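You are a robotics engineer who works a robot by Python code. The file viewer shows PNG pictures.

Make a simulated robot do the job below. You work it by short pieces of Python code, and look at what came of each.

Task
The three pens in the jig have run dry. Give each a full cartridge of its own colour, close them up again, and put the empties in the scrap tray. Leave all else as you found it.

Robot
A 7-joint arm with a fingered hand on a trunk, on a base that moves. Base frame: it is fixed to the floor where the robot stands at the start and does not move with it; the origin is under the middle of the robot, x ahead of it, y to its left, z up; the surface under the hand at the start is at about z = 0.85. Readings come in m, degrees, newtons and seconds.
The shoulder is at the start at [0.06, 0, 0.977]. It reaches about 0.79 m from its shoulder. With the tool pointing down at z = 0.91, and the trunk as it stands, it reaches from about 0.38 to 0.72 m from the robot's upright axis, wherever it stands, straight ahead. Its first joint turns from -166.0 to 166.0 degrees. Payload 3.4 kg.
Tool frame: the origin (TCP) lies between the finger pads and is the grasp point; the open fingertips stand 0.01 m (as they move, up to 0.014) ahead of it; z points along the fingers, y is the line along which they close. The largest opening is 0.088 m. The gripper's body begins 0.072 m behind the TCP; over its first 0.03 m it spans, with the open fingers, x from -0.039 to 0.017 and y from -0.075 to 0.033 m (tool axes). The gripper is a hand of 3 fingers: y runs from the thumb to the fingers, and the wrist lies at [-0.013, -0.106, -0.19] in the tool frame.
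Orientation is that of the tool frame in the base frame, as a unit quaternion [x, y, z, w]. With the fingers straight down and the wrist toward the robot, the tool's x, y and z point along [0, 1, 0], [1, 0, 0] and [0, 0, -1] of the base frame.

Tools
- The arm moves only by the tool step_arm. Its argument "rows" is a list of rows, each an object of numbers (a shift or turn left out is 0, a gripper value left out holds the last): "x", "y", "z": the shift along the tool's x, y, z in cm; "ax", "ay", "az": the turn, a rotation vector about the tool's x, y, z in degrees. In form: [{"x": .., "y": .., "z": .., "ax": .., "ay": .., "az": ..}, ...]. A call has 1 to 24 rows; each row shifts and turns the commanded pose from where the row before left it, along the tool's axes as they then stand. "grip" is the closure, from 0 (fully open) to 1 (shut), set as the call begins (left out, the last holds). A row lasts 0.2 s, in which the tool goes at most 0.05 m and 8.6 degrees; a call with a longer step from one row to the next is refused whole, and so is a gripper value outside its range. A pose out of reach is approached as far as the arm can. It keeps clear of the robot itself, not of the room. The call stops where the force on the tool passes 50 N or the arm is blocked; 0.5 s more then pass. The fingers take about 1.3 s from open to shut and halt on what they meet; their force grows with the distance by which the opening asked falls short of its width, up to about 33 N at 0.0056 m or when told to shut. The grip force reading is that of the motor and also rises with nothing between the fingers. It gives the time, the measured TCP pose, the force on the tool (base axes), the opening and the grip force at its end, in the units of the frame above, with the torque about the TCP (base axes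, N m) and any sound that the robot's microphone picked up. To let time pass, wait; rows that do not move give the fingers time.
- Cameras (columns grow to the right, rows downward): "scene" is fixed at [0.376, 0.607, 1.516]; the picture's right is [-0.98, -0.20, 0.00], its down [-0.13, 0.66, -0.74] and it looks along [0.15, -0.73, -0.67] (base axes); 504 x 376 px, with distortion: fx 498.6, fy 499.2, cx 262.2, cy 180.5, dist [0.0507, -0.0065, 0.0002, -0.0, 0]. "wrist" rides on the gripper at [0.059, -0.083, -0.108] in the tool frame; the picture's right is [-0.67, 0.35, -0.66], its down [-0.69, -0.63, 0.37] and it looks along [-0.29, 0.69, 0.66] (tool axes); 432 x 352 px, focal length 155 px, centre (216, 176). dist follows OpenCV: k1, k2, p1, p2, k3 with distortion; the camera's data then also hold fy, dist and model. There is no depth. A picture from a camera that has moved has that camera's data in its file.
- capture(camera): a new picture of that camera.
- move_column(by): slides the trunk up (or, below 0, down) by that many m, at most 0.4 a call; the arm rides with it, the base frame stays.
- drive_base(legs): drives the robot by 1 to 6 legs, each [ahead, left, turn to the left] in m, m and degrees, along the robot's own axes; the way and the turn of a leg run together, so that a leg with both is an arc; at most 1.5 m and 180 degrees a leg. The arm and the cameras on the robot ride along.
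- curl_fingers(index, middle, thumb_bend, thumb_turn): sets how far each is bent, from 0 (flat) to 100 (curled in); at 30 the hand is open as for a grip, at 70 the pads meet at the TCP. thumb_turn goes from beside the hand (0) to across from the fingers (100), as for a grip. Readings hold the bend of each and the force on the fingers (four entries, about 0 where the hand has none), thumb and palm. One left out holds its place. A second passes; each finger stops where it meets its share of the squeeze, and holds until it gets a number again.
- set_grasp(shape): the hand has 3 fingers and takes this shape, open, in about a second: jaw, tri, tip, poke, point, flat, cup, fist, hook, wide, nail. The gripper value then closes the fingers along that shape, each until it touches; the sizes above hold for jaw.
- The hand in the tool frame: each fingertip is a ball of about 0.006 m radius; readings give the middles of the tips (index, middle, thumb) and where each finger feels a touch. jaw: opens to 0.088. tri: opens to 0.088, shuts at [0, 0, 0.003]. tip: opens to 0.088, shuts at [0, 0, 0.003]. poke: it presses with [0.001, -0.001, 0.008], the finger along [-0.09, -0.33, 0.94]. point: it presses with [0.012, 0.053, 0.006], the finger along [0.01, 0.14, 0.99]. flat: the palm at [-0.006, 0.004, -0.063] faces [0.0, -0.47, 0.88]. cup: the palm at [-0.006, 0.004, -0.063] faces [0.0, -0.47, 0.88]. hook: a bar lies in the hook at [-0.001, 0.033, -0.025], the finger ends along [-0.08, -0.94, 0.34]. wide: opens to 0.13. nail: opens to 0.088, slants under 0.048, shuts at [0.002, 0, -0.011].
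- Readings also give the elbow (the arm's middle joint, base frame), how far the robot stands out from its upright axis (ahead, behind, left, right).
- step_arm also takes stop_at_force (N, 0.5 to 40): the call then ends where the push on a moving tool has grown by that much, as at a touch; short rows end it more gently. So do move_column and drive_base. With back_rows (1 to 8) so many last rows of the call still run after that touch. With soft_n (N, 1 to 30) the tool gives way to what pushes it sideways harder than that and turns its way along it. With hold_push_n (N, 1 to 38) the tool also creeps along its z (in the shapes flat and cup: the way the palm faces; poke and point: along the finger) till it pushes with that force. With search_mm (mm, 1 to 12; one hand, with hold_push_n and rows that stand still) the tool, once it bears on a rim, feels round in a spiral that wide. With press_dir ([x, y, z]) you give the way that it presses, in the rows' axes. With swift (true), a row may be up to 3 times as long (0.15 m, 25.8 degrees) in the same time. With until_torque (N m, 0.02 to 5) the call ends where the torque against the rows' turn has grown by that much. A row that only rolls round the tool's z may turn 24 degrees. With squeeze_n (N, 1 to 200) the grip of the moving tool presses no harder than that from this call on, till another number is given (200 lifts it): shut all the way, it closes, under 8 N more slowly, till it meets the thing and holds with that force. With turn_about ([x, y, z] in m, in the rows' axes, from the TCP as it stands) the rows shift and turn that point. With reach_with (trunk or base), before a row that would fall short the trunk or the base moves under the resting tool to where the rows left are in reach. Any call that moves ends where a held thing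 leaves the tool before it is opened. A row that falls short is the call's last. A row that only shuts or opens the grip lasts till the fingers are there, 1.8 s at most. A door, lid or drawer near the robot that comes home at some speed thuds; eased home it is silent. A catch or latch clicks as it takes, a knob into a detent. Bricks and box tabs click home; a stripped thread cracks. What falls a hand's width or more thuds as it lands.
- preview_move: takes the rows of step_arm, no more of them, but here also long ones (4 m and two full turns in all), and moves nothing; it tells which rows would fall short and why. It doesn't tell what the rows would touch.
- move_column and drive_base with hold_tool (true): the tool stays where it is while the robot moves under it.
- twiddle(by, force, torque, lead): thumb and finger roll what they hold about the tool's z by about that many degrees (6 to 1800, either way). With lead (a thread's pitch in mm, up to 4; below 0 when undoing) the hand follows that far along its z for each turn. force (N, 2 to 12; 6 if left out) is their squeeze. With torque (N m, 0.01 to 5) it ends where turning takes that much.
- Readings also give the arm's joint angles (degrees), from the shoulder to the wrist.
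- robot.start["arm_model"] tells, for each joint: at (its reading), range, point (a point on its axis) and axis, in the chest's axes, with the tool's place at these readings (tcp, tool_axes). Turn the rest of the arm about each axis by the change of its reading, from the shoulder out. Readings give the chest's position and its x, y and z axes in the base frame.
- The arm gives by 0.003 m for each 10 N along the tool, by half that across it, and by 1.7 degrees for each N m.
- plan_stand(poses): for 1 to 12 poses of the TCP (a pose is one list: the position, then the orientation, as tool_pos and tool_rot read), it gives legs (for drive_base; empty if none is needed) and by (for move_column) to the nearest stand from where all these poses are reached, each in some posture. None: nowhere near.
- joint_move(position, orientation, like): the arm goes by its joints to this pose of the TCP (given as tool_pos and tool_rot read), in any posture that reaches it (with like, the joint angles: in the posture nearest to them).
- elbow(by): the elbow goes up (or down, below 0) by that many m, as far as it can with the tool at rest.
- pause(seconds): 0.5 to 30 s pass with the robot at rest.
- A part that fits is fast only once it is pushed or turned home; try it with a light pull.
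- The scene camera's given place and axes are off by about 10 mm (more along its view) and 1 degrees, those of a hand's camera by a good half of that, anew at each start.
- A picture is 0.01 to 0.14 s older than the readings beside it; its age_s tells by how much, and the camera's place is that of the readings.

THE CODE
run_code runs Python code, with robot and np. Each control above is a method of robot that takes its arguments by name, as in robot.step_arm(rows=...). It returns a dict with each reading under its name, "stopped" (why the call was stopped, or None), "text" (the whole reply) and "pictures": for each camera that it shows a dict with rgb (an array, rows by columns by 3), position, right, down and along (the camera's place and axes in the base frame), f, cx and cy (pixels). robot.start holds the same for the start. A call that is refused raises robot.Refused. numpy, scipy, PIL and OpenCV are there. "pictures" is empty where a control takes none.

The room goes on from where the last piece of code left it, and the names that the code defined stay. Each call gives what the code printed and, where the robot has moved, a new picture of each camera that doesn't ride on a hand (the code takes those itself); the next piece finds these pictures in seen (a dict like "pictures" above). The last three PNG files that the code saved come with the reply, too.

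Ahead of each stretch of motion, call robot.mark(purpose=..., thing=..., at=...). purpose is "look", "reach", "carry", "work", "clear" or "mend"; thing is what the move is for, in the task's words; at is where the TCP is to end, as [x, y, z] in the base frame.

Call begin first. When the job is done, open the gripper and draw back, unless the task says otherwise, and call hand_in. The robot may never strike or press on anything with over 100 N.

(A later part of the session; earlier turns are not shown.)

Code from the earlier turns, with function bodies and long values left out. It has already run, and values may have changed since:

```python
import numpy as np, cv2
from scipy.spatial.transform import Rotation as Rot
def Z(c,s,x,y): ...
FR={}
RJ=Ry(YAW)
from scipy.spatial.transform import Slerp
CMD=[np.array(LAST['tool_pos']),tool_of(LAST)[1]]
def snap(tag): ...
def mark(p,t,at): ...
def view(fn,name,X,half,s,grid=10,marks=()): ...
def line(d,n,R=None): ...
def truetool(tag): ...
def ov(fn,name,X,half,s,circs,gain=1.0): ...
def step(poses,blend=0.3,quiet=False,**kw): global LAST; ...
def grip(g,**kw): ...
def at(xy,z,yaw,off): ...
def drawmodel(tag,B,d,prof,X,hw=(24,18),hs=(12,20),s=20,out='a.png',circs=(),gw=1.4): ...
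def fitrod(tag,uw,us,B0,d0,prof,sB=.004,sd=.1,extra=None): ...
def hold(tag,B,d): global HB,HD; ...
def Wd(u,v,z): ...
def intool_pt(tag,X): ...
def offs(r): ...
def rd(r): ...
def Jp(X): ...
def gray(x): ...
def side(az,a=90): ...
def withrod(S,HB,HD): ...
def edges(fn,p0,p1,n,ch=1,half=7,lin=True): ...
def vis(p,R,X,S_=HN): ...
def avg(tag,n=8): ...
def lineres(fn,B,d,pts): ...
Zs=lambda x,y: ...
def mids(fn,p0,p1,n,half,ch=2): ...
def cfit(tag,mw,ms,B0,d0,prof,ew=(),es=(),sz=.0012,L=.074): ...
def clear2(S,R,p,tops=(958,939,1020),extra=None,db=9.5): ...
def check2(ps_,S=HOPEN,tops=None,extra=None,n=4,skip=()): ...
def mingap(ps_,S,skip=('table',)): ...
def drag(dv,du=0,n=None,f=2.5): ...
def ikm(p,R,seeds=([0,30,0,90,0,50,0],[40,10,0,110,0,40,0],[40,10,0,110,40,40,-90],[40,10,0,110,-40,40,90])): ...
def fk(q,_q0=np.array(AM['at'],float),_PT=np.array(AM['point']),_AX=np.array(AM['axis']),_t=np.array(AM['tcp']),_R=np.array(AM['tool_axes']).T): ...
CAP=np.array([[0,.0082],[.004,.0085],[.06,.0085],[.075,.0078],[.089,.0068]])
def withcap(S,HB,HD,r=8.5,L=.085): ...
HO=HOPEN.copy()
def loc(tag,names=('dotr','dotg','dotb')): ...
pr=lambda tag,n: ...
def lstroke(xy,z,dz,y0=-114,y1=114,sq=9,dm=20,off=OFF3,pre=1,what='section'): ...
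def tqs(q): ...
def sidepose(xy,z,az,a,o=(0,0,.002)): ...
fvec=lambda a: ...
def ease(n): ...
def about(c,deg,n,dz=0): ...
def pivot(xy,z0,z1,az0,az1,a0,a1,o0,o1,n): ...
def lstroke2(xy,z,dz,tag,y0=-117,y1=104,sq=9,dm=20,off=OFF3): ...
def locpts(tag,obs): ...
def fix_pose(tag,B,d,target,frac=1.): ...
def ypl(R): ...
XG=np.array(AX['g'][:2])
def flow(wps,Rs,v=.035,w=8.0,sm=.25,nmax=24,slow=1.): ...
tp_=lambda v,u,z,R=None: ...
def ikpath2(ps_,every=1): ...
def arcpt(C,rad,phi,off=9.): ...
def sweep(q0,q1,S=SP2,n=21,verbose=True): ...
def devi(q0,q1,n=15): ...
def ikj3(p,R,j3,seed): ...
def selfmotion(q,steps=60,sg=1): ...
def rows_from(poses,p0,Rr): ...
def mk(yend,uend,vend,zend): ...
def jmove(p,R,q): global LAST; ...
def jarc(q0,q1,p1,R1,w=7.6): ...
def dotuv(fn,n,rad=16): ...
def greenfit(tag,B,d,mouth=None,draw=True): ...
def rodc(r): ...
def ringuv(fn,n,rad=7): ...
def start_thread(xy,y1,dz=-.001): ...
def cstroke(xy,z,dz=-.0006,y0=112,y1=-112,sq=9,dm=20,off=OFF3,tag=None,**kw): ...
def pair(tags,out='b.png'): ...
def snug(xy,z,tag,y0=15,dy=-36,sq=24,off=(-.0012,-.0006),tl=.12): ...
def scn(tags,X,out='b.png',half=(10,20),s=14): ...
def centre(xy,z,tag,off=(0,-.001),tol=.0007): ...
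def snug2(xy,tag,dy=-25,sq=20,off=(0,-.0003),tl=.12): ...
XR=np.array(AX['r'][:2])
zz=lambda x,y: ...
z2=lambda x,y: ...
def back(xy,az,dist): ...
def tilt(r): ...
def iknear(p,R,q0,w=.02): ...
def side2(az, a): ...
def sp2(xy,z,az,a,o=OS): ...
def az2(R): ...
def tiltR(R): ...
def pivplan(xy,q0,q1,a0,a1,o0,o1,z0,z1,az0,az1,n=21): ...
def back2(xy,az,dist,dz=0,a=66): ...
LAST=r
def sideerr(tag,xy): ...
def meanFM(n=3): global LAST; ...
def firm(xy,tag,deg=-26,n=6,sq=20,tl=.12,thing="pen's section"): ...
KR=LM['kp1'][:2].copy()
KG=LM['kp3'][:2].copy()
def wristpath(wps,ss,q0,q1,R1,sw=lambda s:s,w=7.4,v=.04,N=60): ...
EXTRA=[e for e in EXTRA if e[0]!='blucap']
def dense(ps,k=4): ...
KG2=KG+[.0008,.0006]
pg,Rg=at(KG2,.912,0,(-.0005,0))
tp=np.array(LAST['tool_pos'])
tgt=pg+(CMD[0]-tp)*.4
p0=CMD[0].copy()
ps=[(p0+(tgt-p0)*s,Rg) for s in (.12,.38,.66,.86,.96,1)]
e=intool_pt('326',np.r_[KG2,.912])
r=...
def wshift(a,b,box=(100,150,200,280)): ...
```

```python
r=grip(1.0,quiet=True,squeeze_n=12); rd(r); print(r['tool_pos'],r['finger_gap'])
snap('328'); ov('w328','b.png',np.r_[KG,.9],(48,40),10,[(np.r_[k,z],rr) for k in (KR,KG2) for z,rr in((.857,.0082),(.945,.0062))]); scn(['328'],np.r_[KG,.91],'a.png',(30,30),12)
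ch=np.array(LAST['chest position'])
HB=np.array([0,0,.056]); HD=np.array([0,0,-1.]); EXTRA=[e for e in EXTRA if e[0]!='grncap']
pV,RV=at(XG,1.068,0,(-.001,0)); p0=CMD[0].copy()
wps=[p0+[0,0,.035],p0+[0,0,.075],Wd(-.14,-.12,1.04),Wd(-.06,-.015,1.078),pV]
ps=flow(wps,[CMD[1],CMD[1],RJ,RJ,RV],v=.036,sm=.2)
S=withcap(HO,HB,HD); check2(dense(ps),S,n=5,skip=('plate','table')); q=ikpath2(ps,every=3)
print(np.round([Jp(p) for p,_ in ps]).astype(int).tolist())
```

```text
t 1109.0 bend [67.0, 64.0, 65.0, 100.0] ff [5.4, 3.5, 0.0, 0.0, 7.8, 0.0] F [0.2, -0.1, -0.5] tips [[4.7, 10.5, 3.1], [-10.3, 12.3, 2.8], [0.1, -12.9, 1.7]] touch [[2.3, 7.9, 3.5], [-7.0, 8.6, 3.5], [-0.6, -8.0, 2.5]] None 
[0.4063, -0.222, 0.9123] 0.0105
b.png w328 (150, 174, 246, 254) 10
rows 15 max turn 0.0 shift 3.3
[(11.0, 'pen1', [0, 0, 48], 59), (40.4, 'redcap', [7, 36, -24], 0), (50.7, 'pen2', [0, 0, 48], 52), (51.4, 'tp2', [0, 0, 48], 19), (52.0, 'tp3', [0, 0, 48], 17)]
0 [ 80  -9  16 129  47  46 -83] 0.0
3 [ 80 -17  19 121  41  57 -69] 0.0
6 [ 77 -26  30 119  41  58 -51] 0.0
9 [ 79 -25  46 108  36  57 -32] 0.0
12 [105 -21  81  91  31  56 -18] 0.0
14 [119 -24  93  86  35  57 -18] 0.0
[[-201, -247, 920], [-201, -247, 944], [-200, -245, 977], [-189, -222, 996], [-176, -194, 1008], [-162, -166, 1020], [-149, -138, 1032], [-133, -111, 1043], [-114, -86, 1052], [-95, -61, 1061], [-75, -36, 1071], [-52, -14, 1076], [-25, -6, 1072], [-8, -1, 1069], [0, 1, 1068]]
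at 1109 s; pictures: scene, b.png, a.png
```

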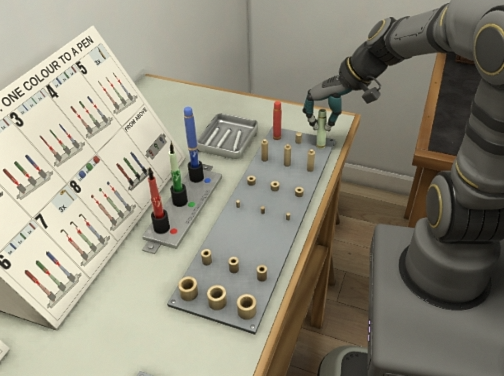

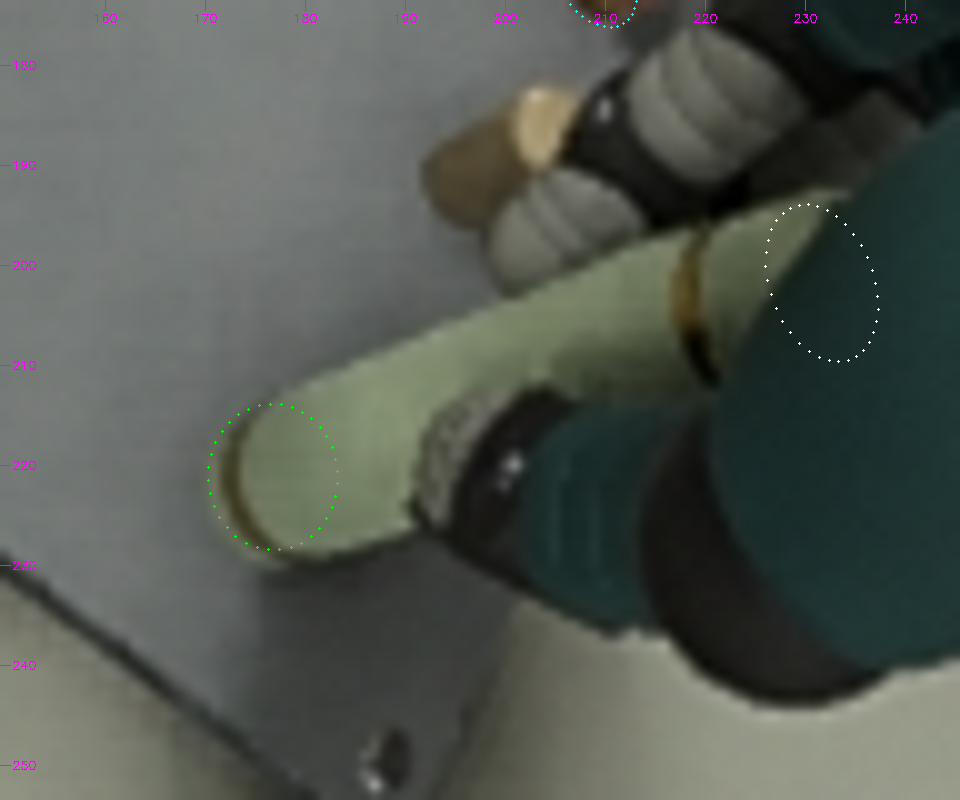

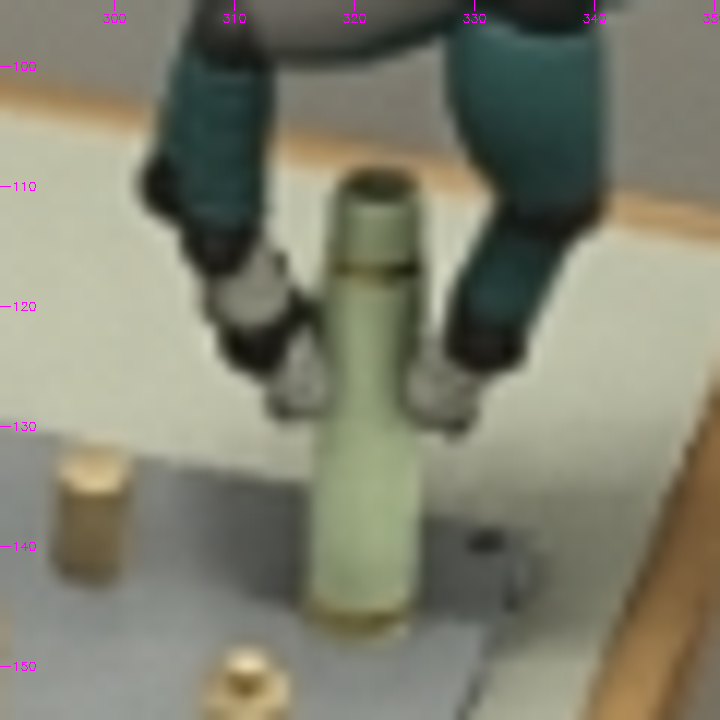

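```python
for wps in ([p0+[0,0,.035],p0+[0,0,.085],Wd(-.11,-.205,1.05),Wd(-.045,-.10,1.072),Wd(-.03,-.03,1.075),pV],
            [p0+[0,0,.035],p0+[0,0,.075],Wd(-.13,-.20,1.03),Wd(-.05,-.12,1.06),Wd(-.03,-.03,1.075),pV]):
    ps=flow(wps,[CMD[1],CMD[1],RJ,RJ,RJ,RV],v=.036,sm=.2)
    check2(dense(ps),S,n=5,skip=('plate','table')); q=ikpath2(ps,every=3)
print(np.round([Jp(p) for p,_ in ps]).astype(int).tolist())
```

```text
rows 15 max turn 0.0 shift 3.5
[(11.0, 'pen1', [0, 0, 48], 59), (19.9, 'pen2', [0, 0, 48], 45), (40.4, 'redcap', [7, 36, -24], 0), (55.8, 'pen0', [0, 0, 48], 59), (62.4, 'tp2', [6, 32, -10], 0)]
0 [ 80  -9  16 129  47  46 -83] 0.0
3 [ 80 -13  19 116  39  58 -68] 0.0
6 [ 76  -8  31 102  30  56 -46] 0.0
9 [ 71  -5  44  95  17  53 -23] 0.0
12 [62  2 54 90 -4 52  3] 0.0
14 [ 54   9  54  86 -14  53  12] 0.0
rows 15 max turn 0.0 shift 3.4
[(11.0, 'pen1', [0, 0, 48], 59), (19.8, 'pen2', [0, 0, 48], 45), (40.4, 'redcap', [7, 36, -24], 0), (55.8, 'pen0', [0, 0, 48], 59), (62.3, 'tp2', [6, 32, -10], 0)]
0 [ 80  -9  16 129  47  46 -83] 0.0
3 [ 80 -14  20 118  40  56 -68] 0.0
6 [ 77 -11  32 107  32  54 -47] 0.0
9 [ 72  -4  46  96  16  52 -22] 0.0
12 [63  3 56 90 -4 52  3] 0.0
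14 [ 55   9  56  86 -15  53  12] 0.0
[[-201, -247, 920], [-201, -247, 944], [-199, -246, 977], [-180, -233, 999], [-156, -217, 1014], [-131, -200, 1028], [-108, -178, 1038], [-86, -156, 1047], [-63, -133, 1055], [-47, -105, 1062], [-40, -73, 1068], [-32, -42, 1073], [-18, -18, 1072], [-6, -5, 1069], [0, 1, 1068]]
at 1109 s; pictures: none, as the robot has not moved
```

```python
wps=[p0+[0,0,.035],p0+[0,0,.085],Wd(-.11,-.205,1.05),Wd(-.05,-.10,1.072),Wd(-.032,-.03,1.075),pV]
ps=flow(wps,[CMD[1],CMD[1],RJ,RJ,RJ,RV],v=.036,sm=.2)
mark('carry','green cap',np.r_[XG,.986])
ps2=[(p0+[0,0,.004],CMD[1]),(p0+[0,0,.014],CMD[1]),(p0+[0,0,.034],CMD[1])]+ps[2:]
r=step(ps2); rd(r); print(r['joint angles'],r['elbow'])
snap('329'); avg('329',4); loc('329')
tp,tR=truetool('329'); B0=tp+tR@np.array([-.001,-.001,.055]); d0=tR@np.array([0,.02,-1.]); d0/=np.linalg.norm(d0)
drawmodel('329',B0,d0,CAP,B0+d0*.035,hw=(42,26),hs=(12,34),s=12,out='a.png',circs=[(np.r_[XG,.9765],.0057)],gw=1.0)
```

```text
rows 15 max turn 0.0 shift 3.4
t 1112.8 pos [ 0.6485 -0.0124  1.0679] cmd [ 0.6473 -0.0127  1.068 ] rot [ 0.3  1.  -0.3] F [0.6, -0.5, -0.4] M [0.01, -0.02, -0.01] gap 0.0088 gf 8.3 ff [5.2, 4.8, 0.0, 0.0, 8.4, 0.0] stopped None {}
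t 1112.8 bend [66.0, 65.0, 65.0, 100.0] ff [5.2, 4.8, 0.0, 0.0, 8.4, 0.0] F [0.6, -0.5, -0.4] tips [[6.0, 8.8, 4.3], [-9.1, 11.9, 2.8], [1.0, -12.4, 3.1]] touch [[1.9, 6.3, 4.1], [-8.2, 7.3, 3.1], [-0.9, -7.6, 3.5]] None 
[55.4, 12.0, 57.7, 83.4, -17.9, 55.0, 13.9] [0.2365, -0.0144, 1.2273]
['dotr', 'dotg', 'dotb'] 329 d [-0.1 -0.2 -0.1 -0.1  0.   0.1] cost 0.1 [ 0.6484 -0.0126  1.0678]
c1.png w329 (151, 188, 235, 240) 12
c2.png s329 (153, 82, 177, 150) 12
at 1113 s; pictures: scene, a.png
```

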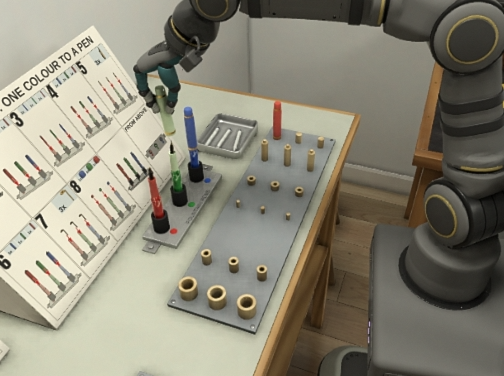

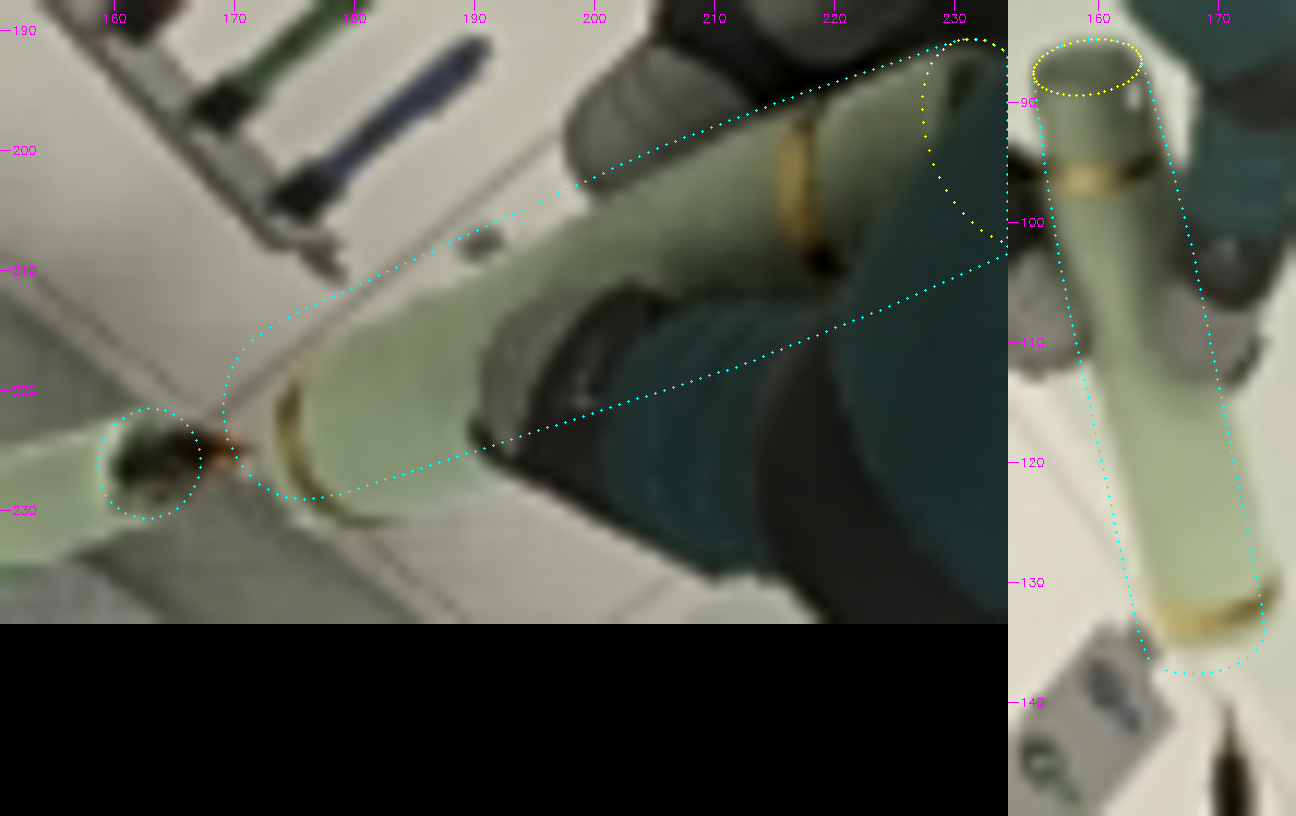

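```python
cw=(151,188); cs=(153,82)
uw=[Z(cw,12,x,y) for x,y in((320,345),(400,308),(480,270),(560,222),(620,192),(720,145),(800,108),(900,62),(950,45),(262,420),(272,480),(305,520),(350,535),(410,515),(490,472))]
us=[Z(cs,12,x-1008,y) for x,y in((1095,375),(1122,480),(1143,570),(1152,615),(1237,405),(1255,480),(1272,555),(1280,595),(1220,650),(1085,42),(1035,75),(1042,125),(1140,60))]
B,d=fitrod('329',uw,us,B0,d0,CAP); hold('329',B,d); print('mouth - pen',np.round((B[:2]-XG)*1000,1))
drawmodel('329',B,d,CAP,B0+d0*.035,hw=(42,26),hs=(12,34),s=12,out='a.png',circs=[(np.r_[XG,.9765],.0057)],gw=1.0)
```

```text
B [ 0.6454 -0.018   1.0127] lean deg [2.7 2.6] res [ 0.4  0.  -0.3  0.1 -0.1 -0.2 -0.1  0.3  0.   0.1 -0.1  0.   0.4  0.2 -0.8  0.  -0.   0.1  0.3  0.1  0.1  0.1  0.1 -0.5 -0.2 -0.1  0.  -0.2] sd [0.27 0.4  0.67 0.32 0.36]
in tool: foot [-6.  -1.  55.1] axis [ 0.055  0.02  -0.998]
mouth - pen [-1.2 -4.3]
c1.png w329 (151, 188, 235, 240) 12
c2.png s329 (153, 82, 177, 150) 12
at 1113 s; pictures: a.png
```

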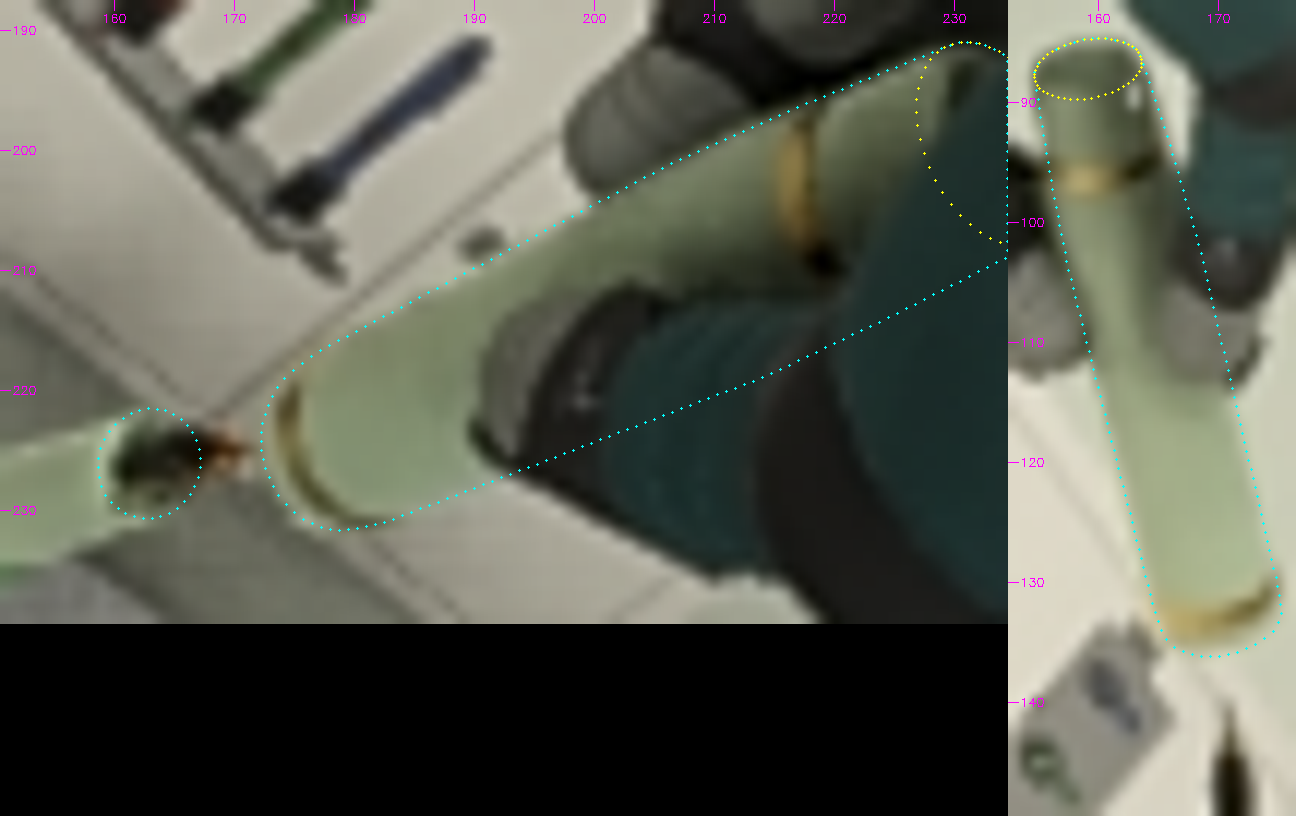

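```python
def capdown1(tag,B,d,xy,tag2):
    p1,R1=fix_pose(tag,B,d,np.r_[xy,1.006]); tp,tR=truetool(tag); p1=p1+np.r_[(tp-CMD[0])[:2]*.6,0]
    sl=Slerp([0,1],Rot.from_matrix([CMD[1],R1])); p0=CMD[0].copy()
    ps=[(p0+(p1-p0)*s,sl(s).as_matrix()) for s in (.35,.75,1)]+[(p1+[0,0,-z],R1) for z in (.006,.014,.02,.023)]
    r=step(ps,blend=0); rd(r)
    snap(tag2); avg(tag2,4); loc(tag2); tp,tR=truetool(tag2); B0=tp+tR@HB; d0=tR@HD; print(np.round((B0[:2]-xy)*1000,1),B0[2],np.degrees(d0[:2]))
    drawmodel(tag2,B0,d0,CAP,B0+d0*.025,hw=(42,26),hs=(13,38),s=12,out='a.png',circs=[(np.r_[xy,.94],.0065),(np.r_[xy,.9765],.0057)],gw=1.0); return B0,d0
B0,d0=capdown1('329',B,d,XG,'330')
```

```text
t 1114.8 pos [ 0.6492 -0.0102  1.0384] cmd [ 0.6466 -0.0109  1.0385] rot [ 2.9 -1.6 -0.3] F [-0.2, 0.1, -0.9] M [-0.02, -0.02, 0.02] gap 0.0089 gf 8.2 ff [5.0, 4.7, 0.0, 0.0, 8.4, 0.0] stopped None {}
t 1114.8 bend [67.0, 65.0, 65.0, 100.0] ff [5.0, 4.7, 0.0, 0.0, 8.4, 0.0] F [-0.2, 0.1, -0.9] tips [[6.0, 8.8, 4.3], [-9.1, 11.9, 2.8], [1.0, -12.4, 3.1]] touch [[2.0, 6.2, 4.0], [-7.6, 8.9, 3.2], [-0.4, -7.9, 3.6]] None 
['dotr', 'dotg', 'dotb'] 330 d [-0.5 -0.4 -0.8 -0.1  0.2  0. ] cost 1.0 [ 0.6487 -0.0106  1.0376]
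[1.6 0.2] 0.982227203661552 [0.0553 0.0542]
c1.png w330 (148, 193, 232, 245) 12
c2.png s330 (155, 99, 181, 175) 12
at 1115 s; pictures: scene, a.png
```

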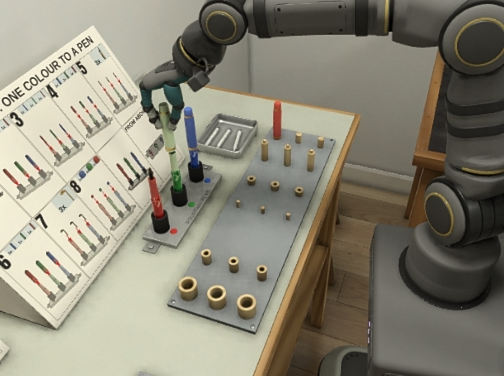

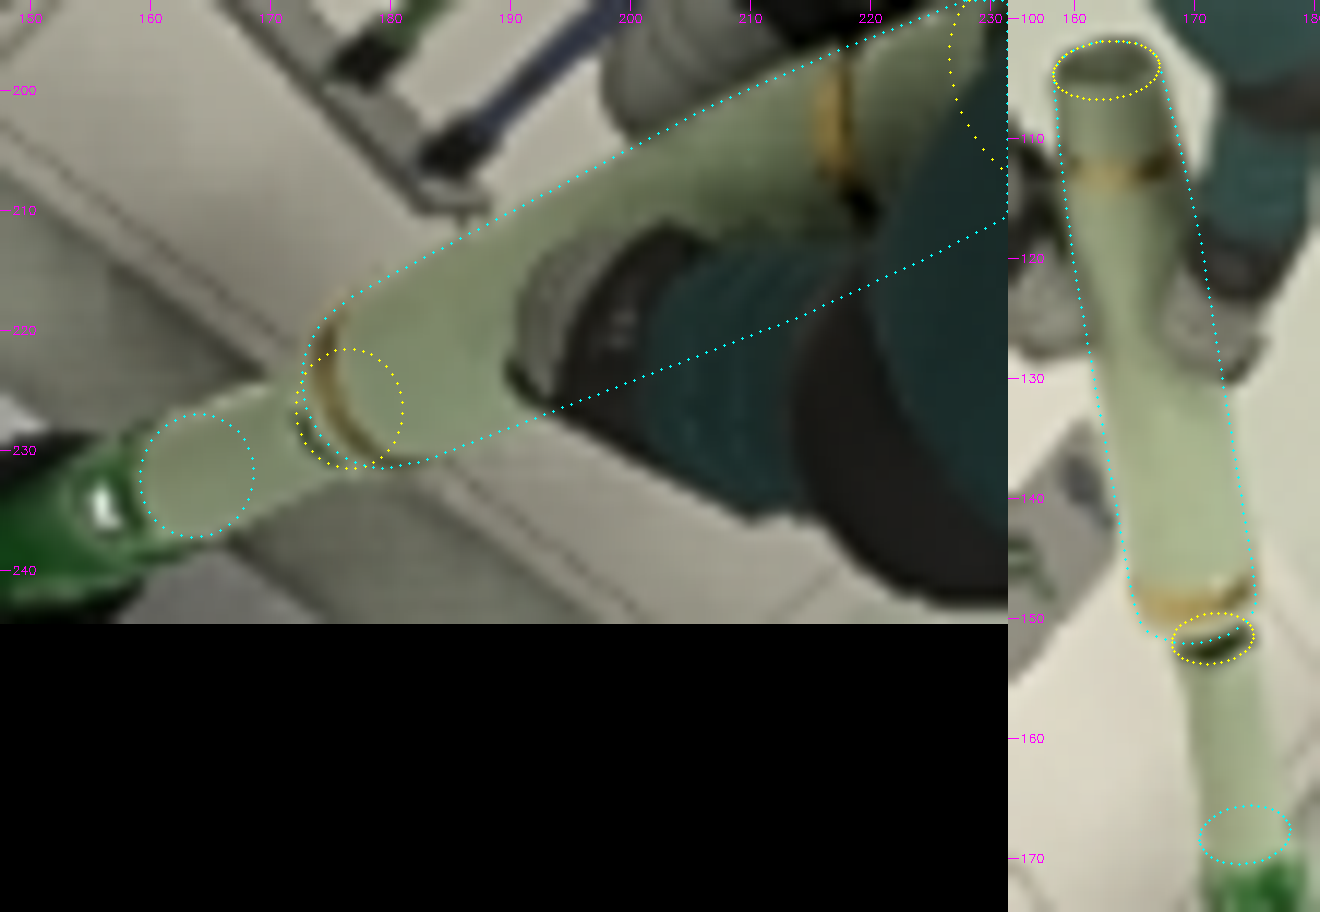

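```python
def capdown2(sh,dz,tag,xy):
    p1=CMD[0]+np.r_[sh,-.001]; R1=CMD[1]
    ps=[(p1,R1)]+[(p1+[0,0,-z],R1) for z in np.arange(.004,dz,.004)]
    r=step(ps,blend=0,stop_at_force=3); rd(r)
    snap(tag); avg(tag,4); loc(tag); scn(['start',tag],np.r_[xy,.96],'a.png',(15,38),12); view('w'+tag,'b.png',np.r_[xy,.95],(45,30),10); return r
r=capdown2([-.0012,-.0002],.0561,'331',XG)
```

```text
t 1118.6 pos [ 0.6455 -0.0098  0.9859] cmd [ 0.6454 -0.0111  0.9859] rot [ 2.9 -1.6 -0.2] F [1.7, 0.8, -0.5] M [-0.03, -0.02, 0.01] gap 0.0089 gf 10.7 ff [4.9, 5.4, 0.0, 0.0, 8.0, 0.0] stopped stopped in row 15: the force on the tool changed by as much as was asked; the commanded pose now lies on the row's line, as far along as the tool got {'heard': 'snap'}
t 1118.6 bend [68.0, 64.0, 66.0, 100.0] ff [4.9, 5.4, 0.0, 0.0, 8.0, 0.0] F [1.7, 0.8, -0.5] tips [[6.5, 8.2, 2.9], [-9.1, 11.9, 2.8], [1.1, -11.4, 2.6]] touch [[3.6, 6.0, 3.4], [-7.8, 8.6, 3.4], [-1.5, -6.9, 2.4]] stopped in row 15: the force on the tool changed by as much as was asked; the commanded pose now lies on the row's line, as far along as the tool got snap
['dotr', 'dotg', 'dotb'] 331 d [-0.5 -0.  -0.8  0.1  0.1  0. ] cost 0.7 [ 0.645  -0.0098  0.9851]
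b.png w331 (143, 189, 233, 249) 10
at 1119 s; pictures: scene, a.png, b.png
```

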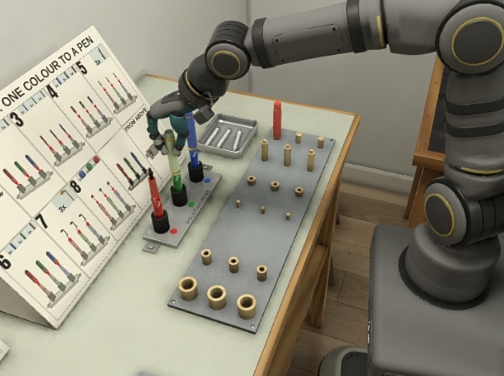

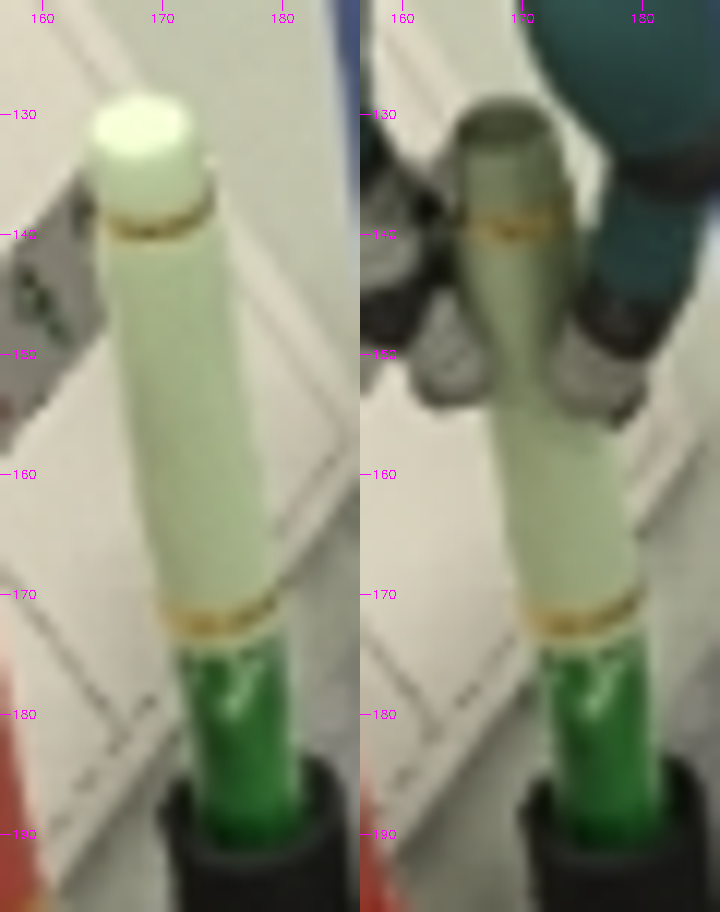

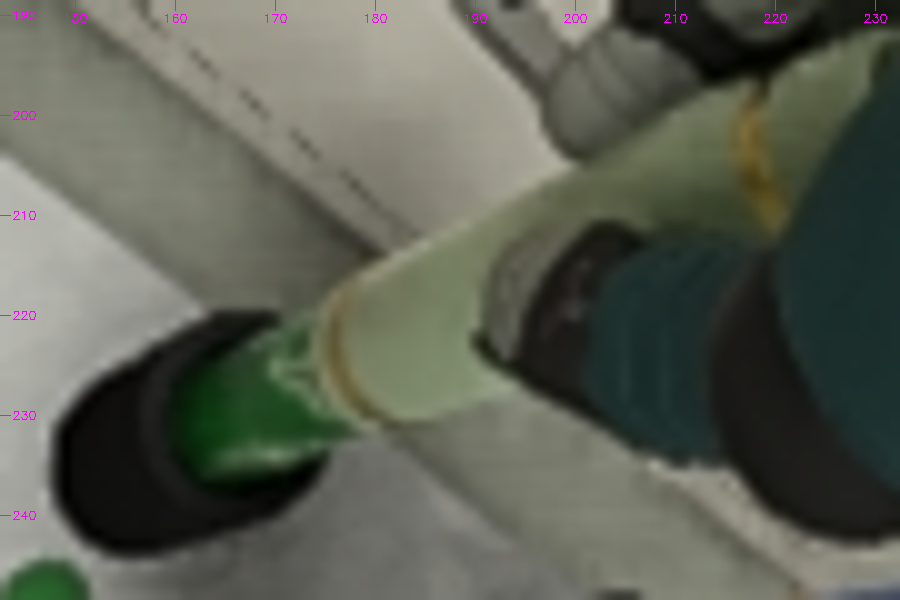

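```python
def pullcheck(thing,tag,xy):
    mark('work',thing+' (light pull check)',CMD[0]+[0,0,.003])
    r=step(line([0,0,.0045],7),blend=0,stop_at_force=2.2); rd(r)
    snap(tag); scn(['start',tag],np.r_[xy,.96],'a.png',(15,38),11); return r
r=pullcheck('green cap','332',XG)
TOPS=[1001,1021,1021]; ch=np.array(LAST['chest position']); print(LAST['joint angles'])
pH,RH=at(KR,.98,0,(0,0)); p0=CMD[0].copy()
wps=[p0+[0.001,-.001,.03],p0+[0.001,-.001,.074],Wd(-.06,-.07,1.065),Wd(-.10,-.20,1.025),pH]
ps=flow(wps,[CMD[1],CMD[1],RJ,RJ,RH],v=.036,sm=.2)
check2(dense(ps)[10:],HO,n=4); q=ikpath2(ps,every=3)
```

```text
t 1120.0 pos [ 0.6455 -0.0094  0.986 ] cmd [ 0.6454 -0.0111  0.986 ] rot [ 2.9 -1.6 -0.2] F [2.2, 0.7, -1.2] M [-0.02, 0.03, 0.0] gap 0.0082 gf 12.0 ff [6.0, 7.1, 0.0, 0.0, 9.1, 0.0] stopped stopped in row 5: the force on the tool changed by as much as was asked; the commanded pose now lies on the row's line, as far along as the tool got {}
t 1120.0 bend [69.0, 64.0, 67.0, 100.0] ff [6.0, 7.1, 0.0, 0.0, 9.1, 0.0] F [2.2, 0.7, -1.2] tips [[5.8, 7.7, 2.9], [-9.1, 11.9, 2.8], [1.2, -10.6, 2.5]] touch [[1.9, 6.4, 2.2], [-8.1, 9.6, 2.6], [-1.2, -7.4, 2.5]] stopped in row 5: the force on the tool changed by as much as was asked; the commanded pose now lies on the row's line, as far along as the tool got 
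[58.3, 9.2, 55.9, 101.2, -13.4, 35.7, 13.5]
rows 13 max turn 1.4 shift 3.5
[(18.7, 'pen1', [-9, 19, 2], 0), (25.6, 'redcap', [-9, 19, 2], 41), (37.3, 'pen2', [-9, 19, 2], 7), (68.9, 'pen0', [5, 21, 2], 0)]
0 [ 60   7  57 101 -10  35  11] 0.0
3 [65 -2 52 95  6 48 -5] 0.0
6 [ 67 -10  36 103  23  51 -30] 0.0
9 [ 72  -5  26 106  30  51 -49] 0.0
12 [ 74   2  24 107  31  47 -57] 0.0
at 1120 s; pictures: scene, a.png
```

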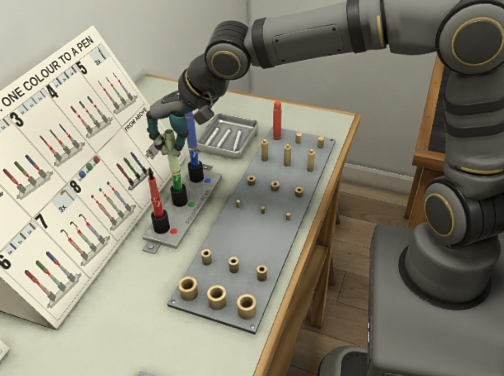

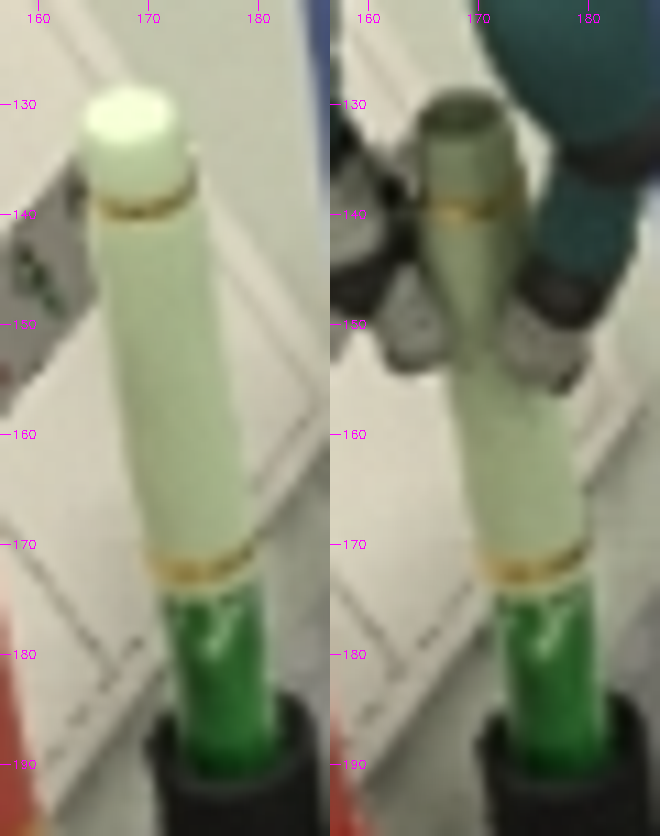

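```python
mark('clear','green cap',p0+[0,0,.07])
r=grip(.60,quiet=True); rd(r); print(r['tool_pos'],r['finger_gap'])
mark('reach','red cap',np.r_[KR,.912])
r=step(ps); print(r['joint angles'],r['elbow'])
snap('333')
ov('w333','b.png',np.r_[KR,.91],(40,34),12,[(np.r_[k,z],rr) for k in (KR,) for z,rr in((.857,.0082),(.945,.0062))]); scn(['start','333'],np.r_[XG,.96],'a.png',(14,36),11)
```

```text
t 1121.5 bend [53.0, 54.0, 54.0, 100.0] ff [0.0, 0.1, 0.1, 0.1, 0.0, 0.0] F [0.3, 0.0, -0.1] tips [[5.3, 23.8, 3.8], [-9.2, 23.5, 3.1], [-0.1, -24.5, 2.9]] touch [] None 
[0.6446, -0.01, 0.9873] 0.0332
t 1124.6 pos [ 0.4976 -0.2413  0.9807] cmd [ 0.4999 -0.2411  0.9802] rot [ 0.5  0.9 -0.3] F [-1.0, 0.0, 0.4] M [-0.01, -0.03, 0.04] gap 0.0336 gf 0.1 ff [0.0, 0.0, 0.0, 0.0, 0.0, 0.0] stopped None {}
[74.8, 2.2, 25.4, 105.7, 29.9, 47.5, -55.5] [0.1952, -0.0034, 1.2329]
b.png w333 (132, 187, 212, 255) 12
at 1125 s; pictures: scene, b.png, a.png
```

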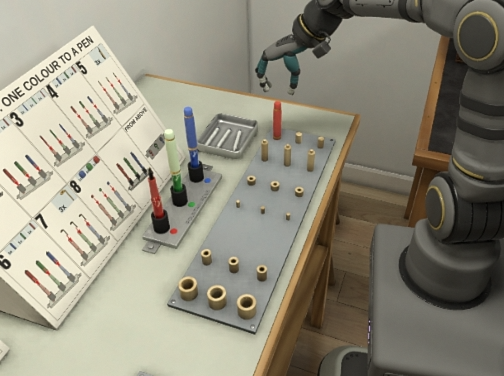

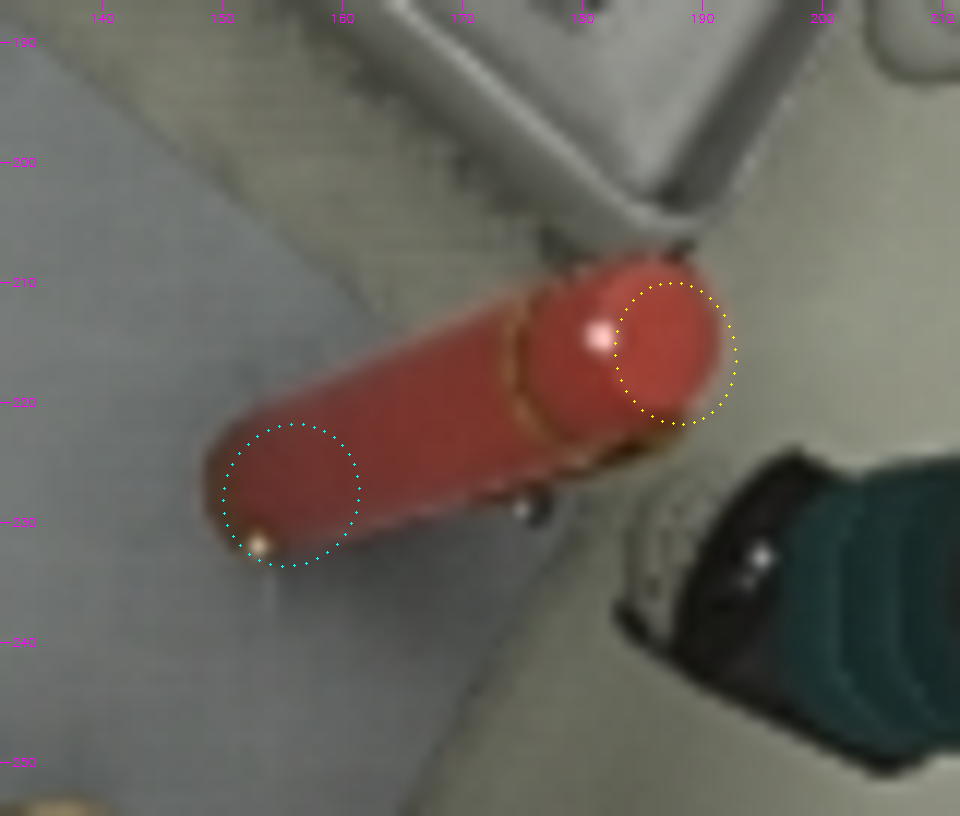

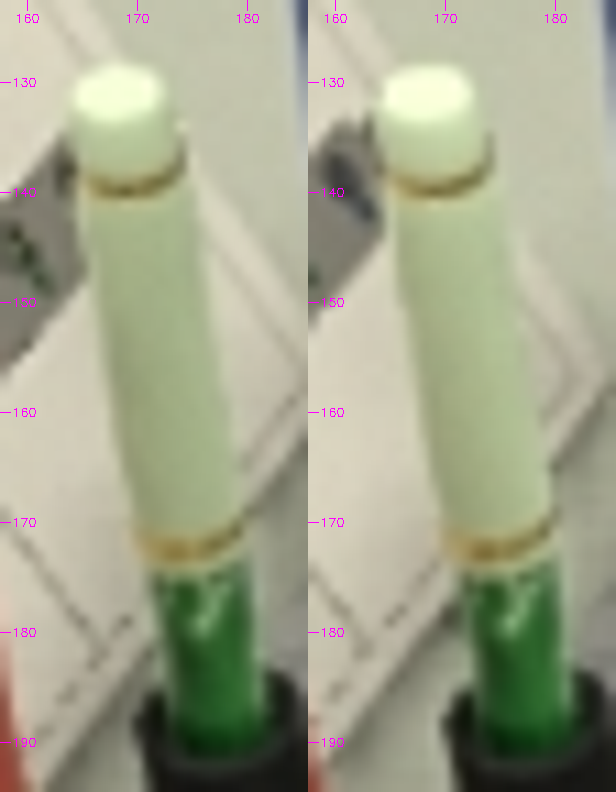

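```python
KR2=KR+[.0003,.0008]
pg,Rg=at(KR2,.912,0,(-.001,0))
tp=np.array(LAST['tool_pos']); tgt=pg+(CMD[0]-tp)*.4
p0=CMD[0].copy()
ps=[(p0+(tgt-p0)*s,Rg) for s in (.12,.38,.66,.86,.96,1)]
r=step(ps,blend=0); print(r['joint angles'])
snap('334'); e=intool_pt('334',np.r_[KR2,.912])
ov('w334','b.png',np.r_[KR,.9],(55,45),9,[(np.r_[k,z],rr) for k in (KR2,) for z,rr in((.857,.0082),(.945,.0062))]); scn(['334'],np.r_[KR,.91],'a.png',(30,30),12)
```

```text
t 1126.3 pos [ 0.5013 -0.2403  0.9128] cmd [ 0.5023 -0.2392  0.9118] rot [ 0.5  0.9 -0.2] F [0.6, 0.1, 0.2] M [0.02, -0.06, 0.0] gap 0.0336 gf 0.0 ff [0.0, 0.0, 0.1, 0.0, 0.1, 0.1] stopped None {}
[73.6, 7.2, 25.4, 113.3, 33.8, 36.2, -62.8]
in tool [ 0.  -0.1  0.8]
b.png w334 (142, 168, 252, 258) 9
at 1126 s; pictures: scene, b.png, a.png
```

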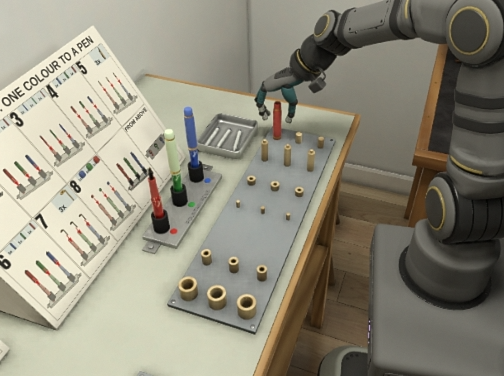

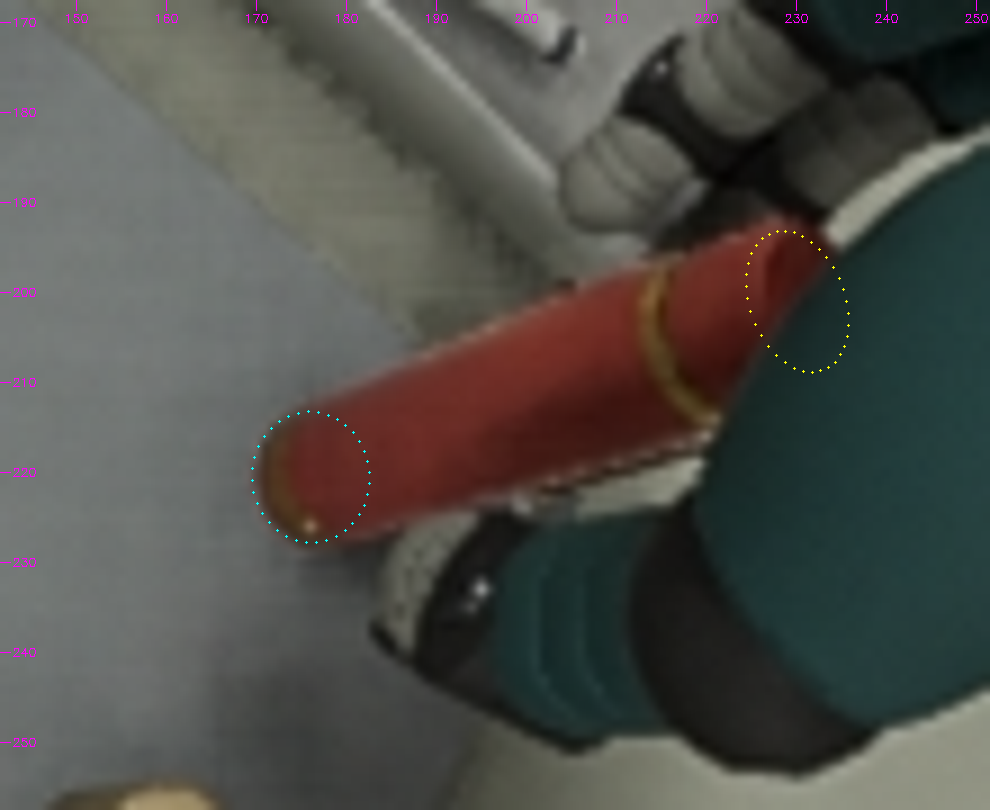

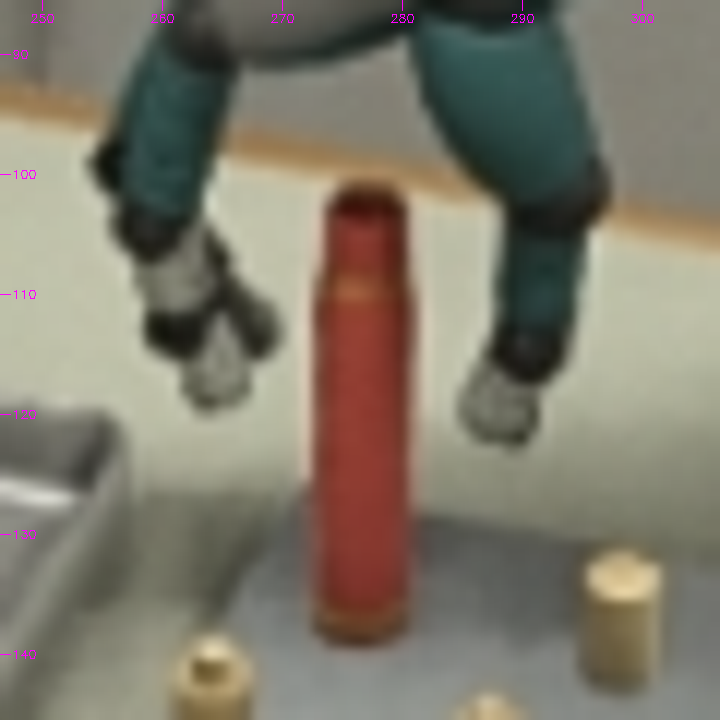

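```python
r=grip(1.0,quiet=True,squeeze_n=12); rd(r); print(r['tool_pos'],r['finger_gap'])
snap('335'); ov('w335','b.png',np.r_[KR,.9],(48,40),10,[(np.r_[k,z],rr) for k in (KR2,) for z,rr in((.857,.0082),(.945,.0062))]); scn(['335'],np.r_[KR,.91],'a.png',(30,30),12)
ch=np.array(LAST['chest position'])
HB=np.array([0,0,.056]); HD=np.array([0,0,-1.]); EXTRA=[e for e in EXTRA if e[0]!='redcap']
pV,RV=at(XR,1.068,0,(-.001,0)); p0=CMD[0].copy()
wps=[p0+[0,0,.035],p0+[0,0,.075],Wd(-.062,-.15,1.04),Wd(-.05,-.04,1.065),Wd(-.034,.045,1.075),pV]
ps=flow(wps,[CMD[1],CMD[1],RJ,RJ,RJ,RV],v=.036,sm=.2)
S=withcap(HO,HB,HD); check2(dense(ps),S,n=5,skip=('plate','table')); q=ikpath2(ps,every=3)
```

```text
t 1127.7 bend [65.0, 64.0, 65.0, 100.0] ff [5.6, 2.9, 0.0, 0.0, 7.9, 0.0] F [0.3, 0.2, -0.3] tips [[5.4, 10.6, 4.2], [-9.7, 11.9, 2.6], [0.7, -12.3, 2.6]] touch [[2.3, 7.8, 3.8], [-7.7, 9.7, 3.3], [-1.1, -8.2, 2.9]] None 
[0.5013, -0.2402, 0.9128] 0.01
b.png w335 (149, 173, 245, 253) 10
rows 15 max turn 0.0 shift 3.5
[(11.0, 'pen0', [0, 0, 48], 59), (23.6, 'pen1', [0, 0, 48], 44), (34.9, 'pen2', [5, 23, 0], 33), (41.3, 'tray', [0, 0, 48], 0), (55.9, 'tp1', [0, 0, 48], 16)]
0 [ 74   6  25 113  35  37 -64] 0.0
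3 [ 72  -1  27 105  29  48 -50] 0.0
6 [ 67  -5  35 101  20  50 -30] 0.0
9 [ 63  -8  46  98  12  51 -10] 0.0
12 [ 52   5  58  88 -16  54  20] 0.0
14 [ 43  13  56  83 -27  56  27] 0.0
at 1128 s; pictures: scene, b.png, a.png
```

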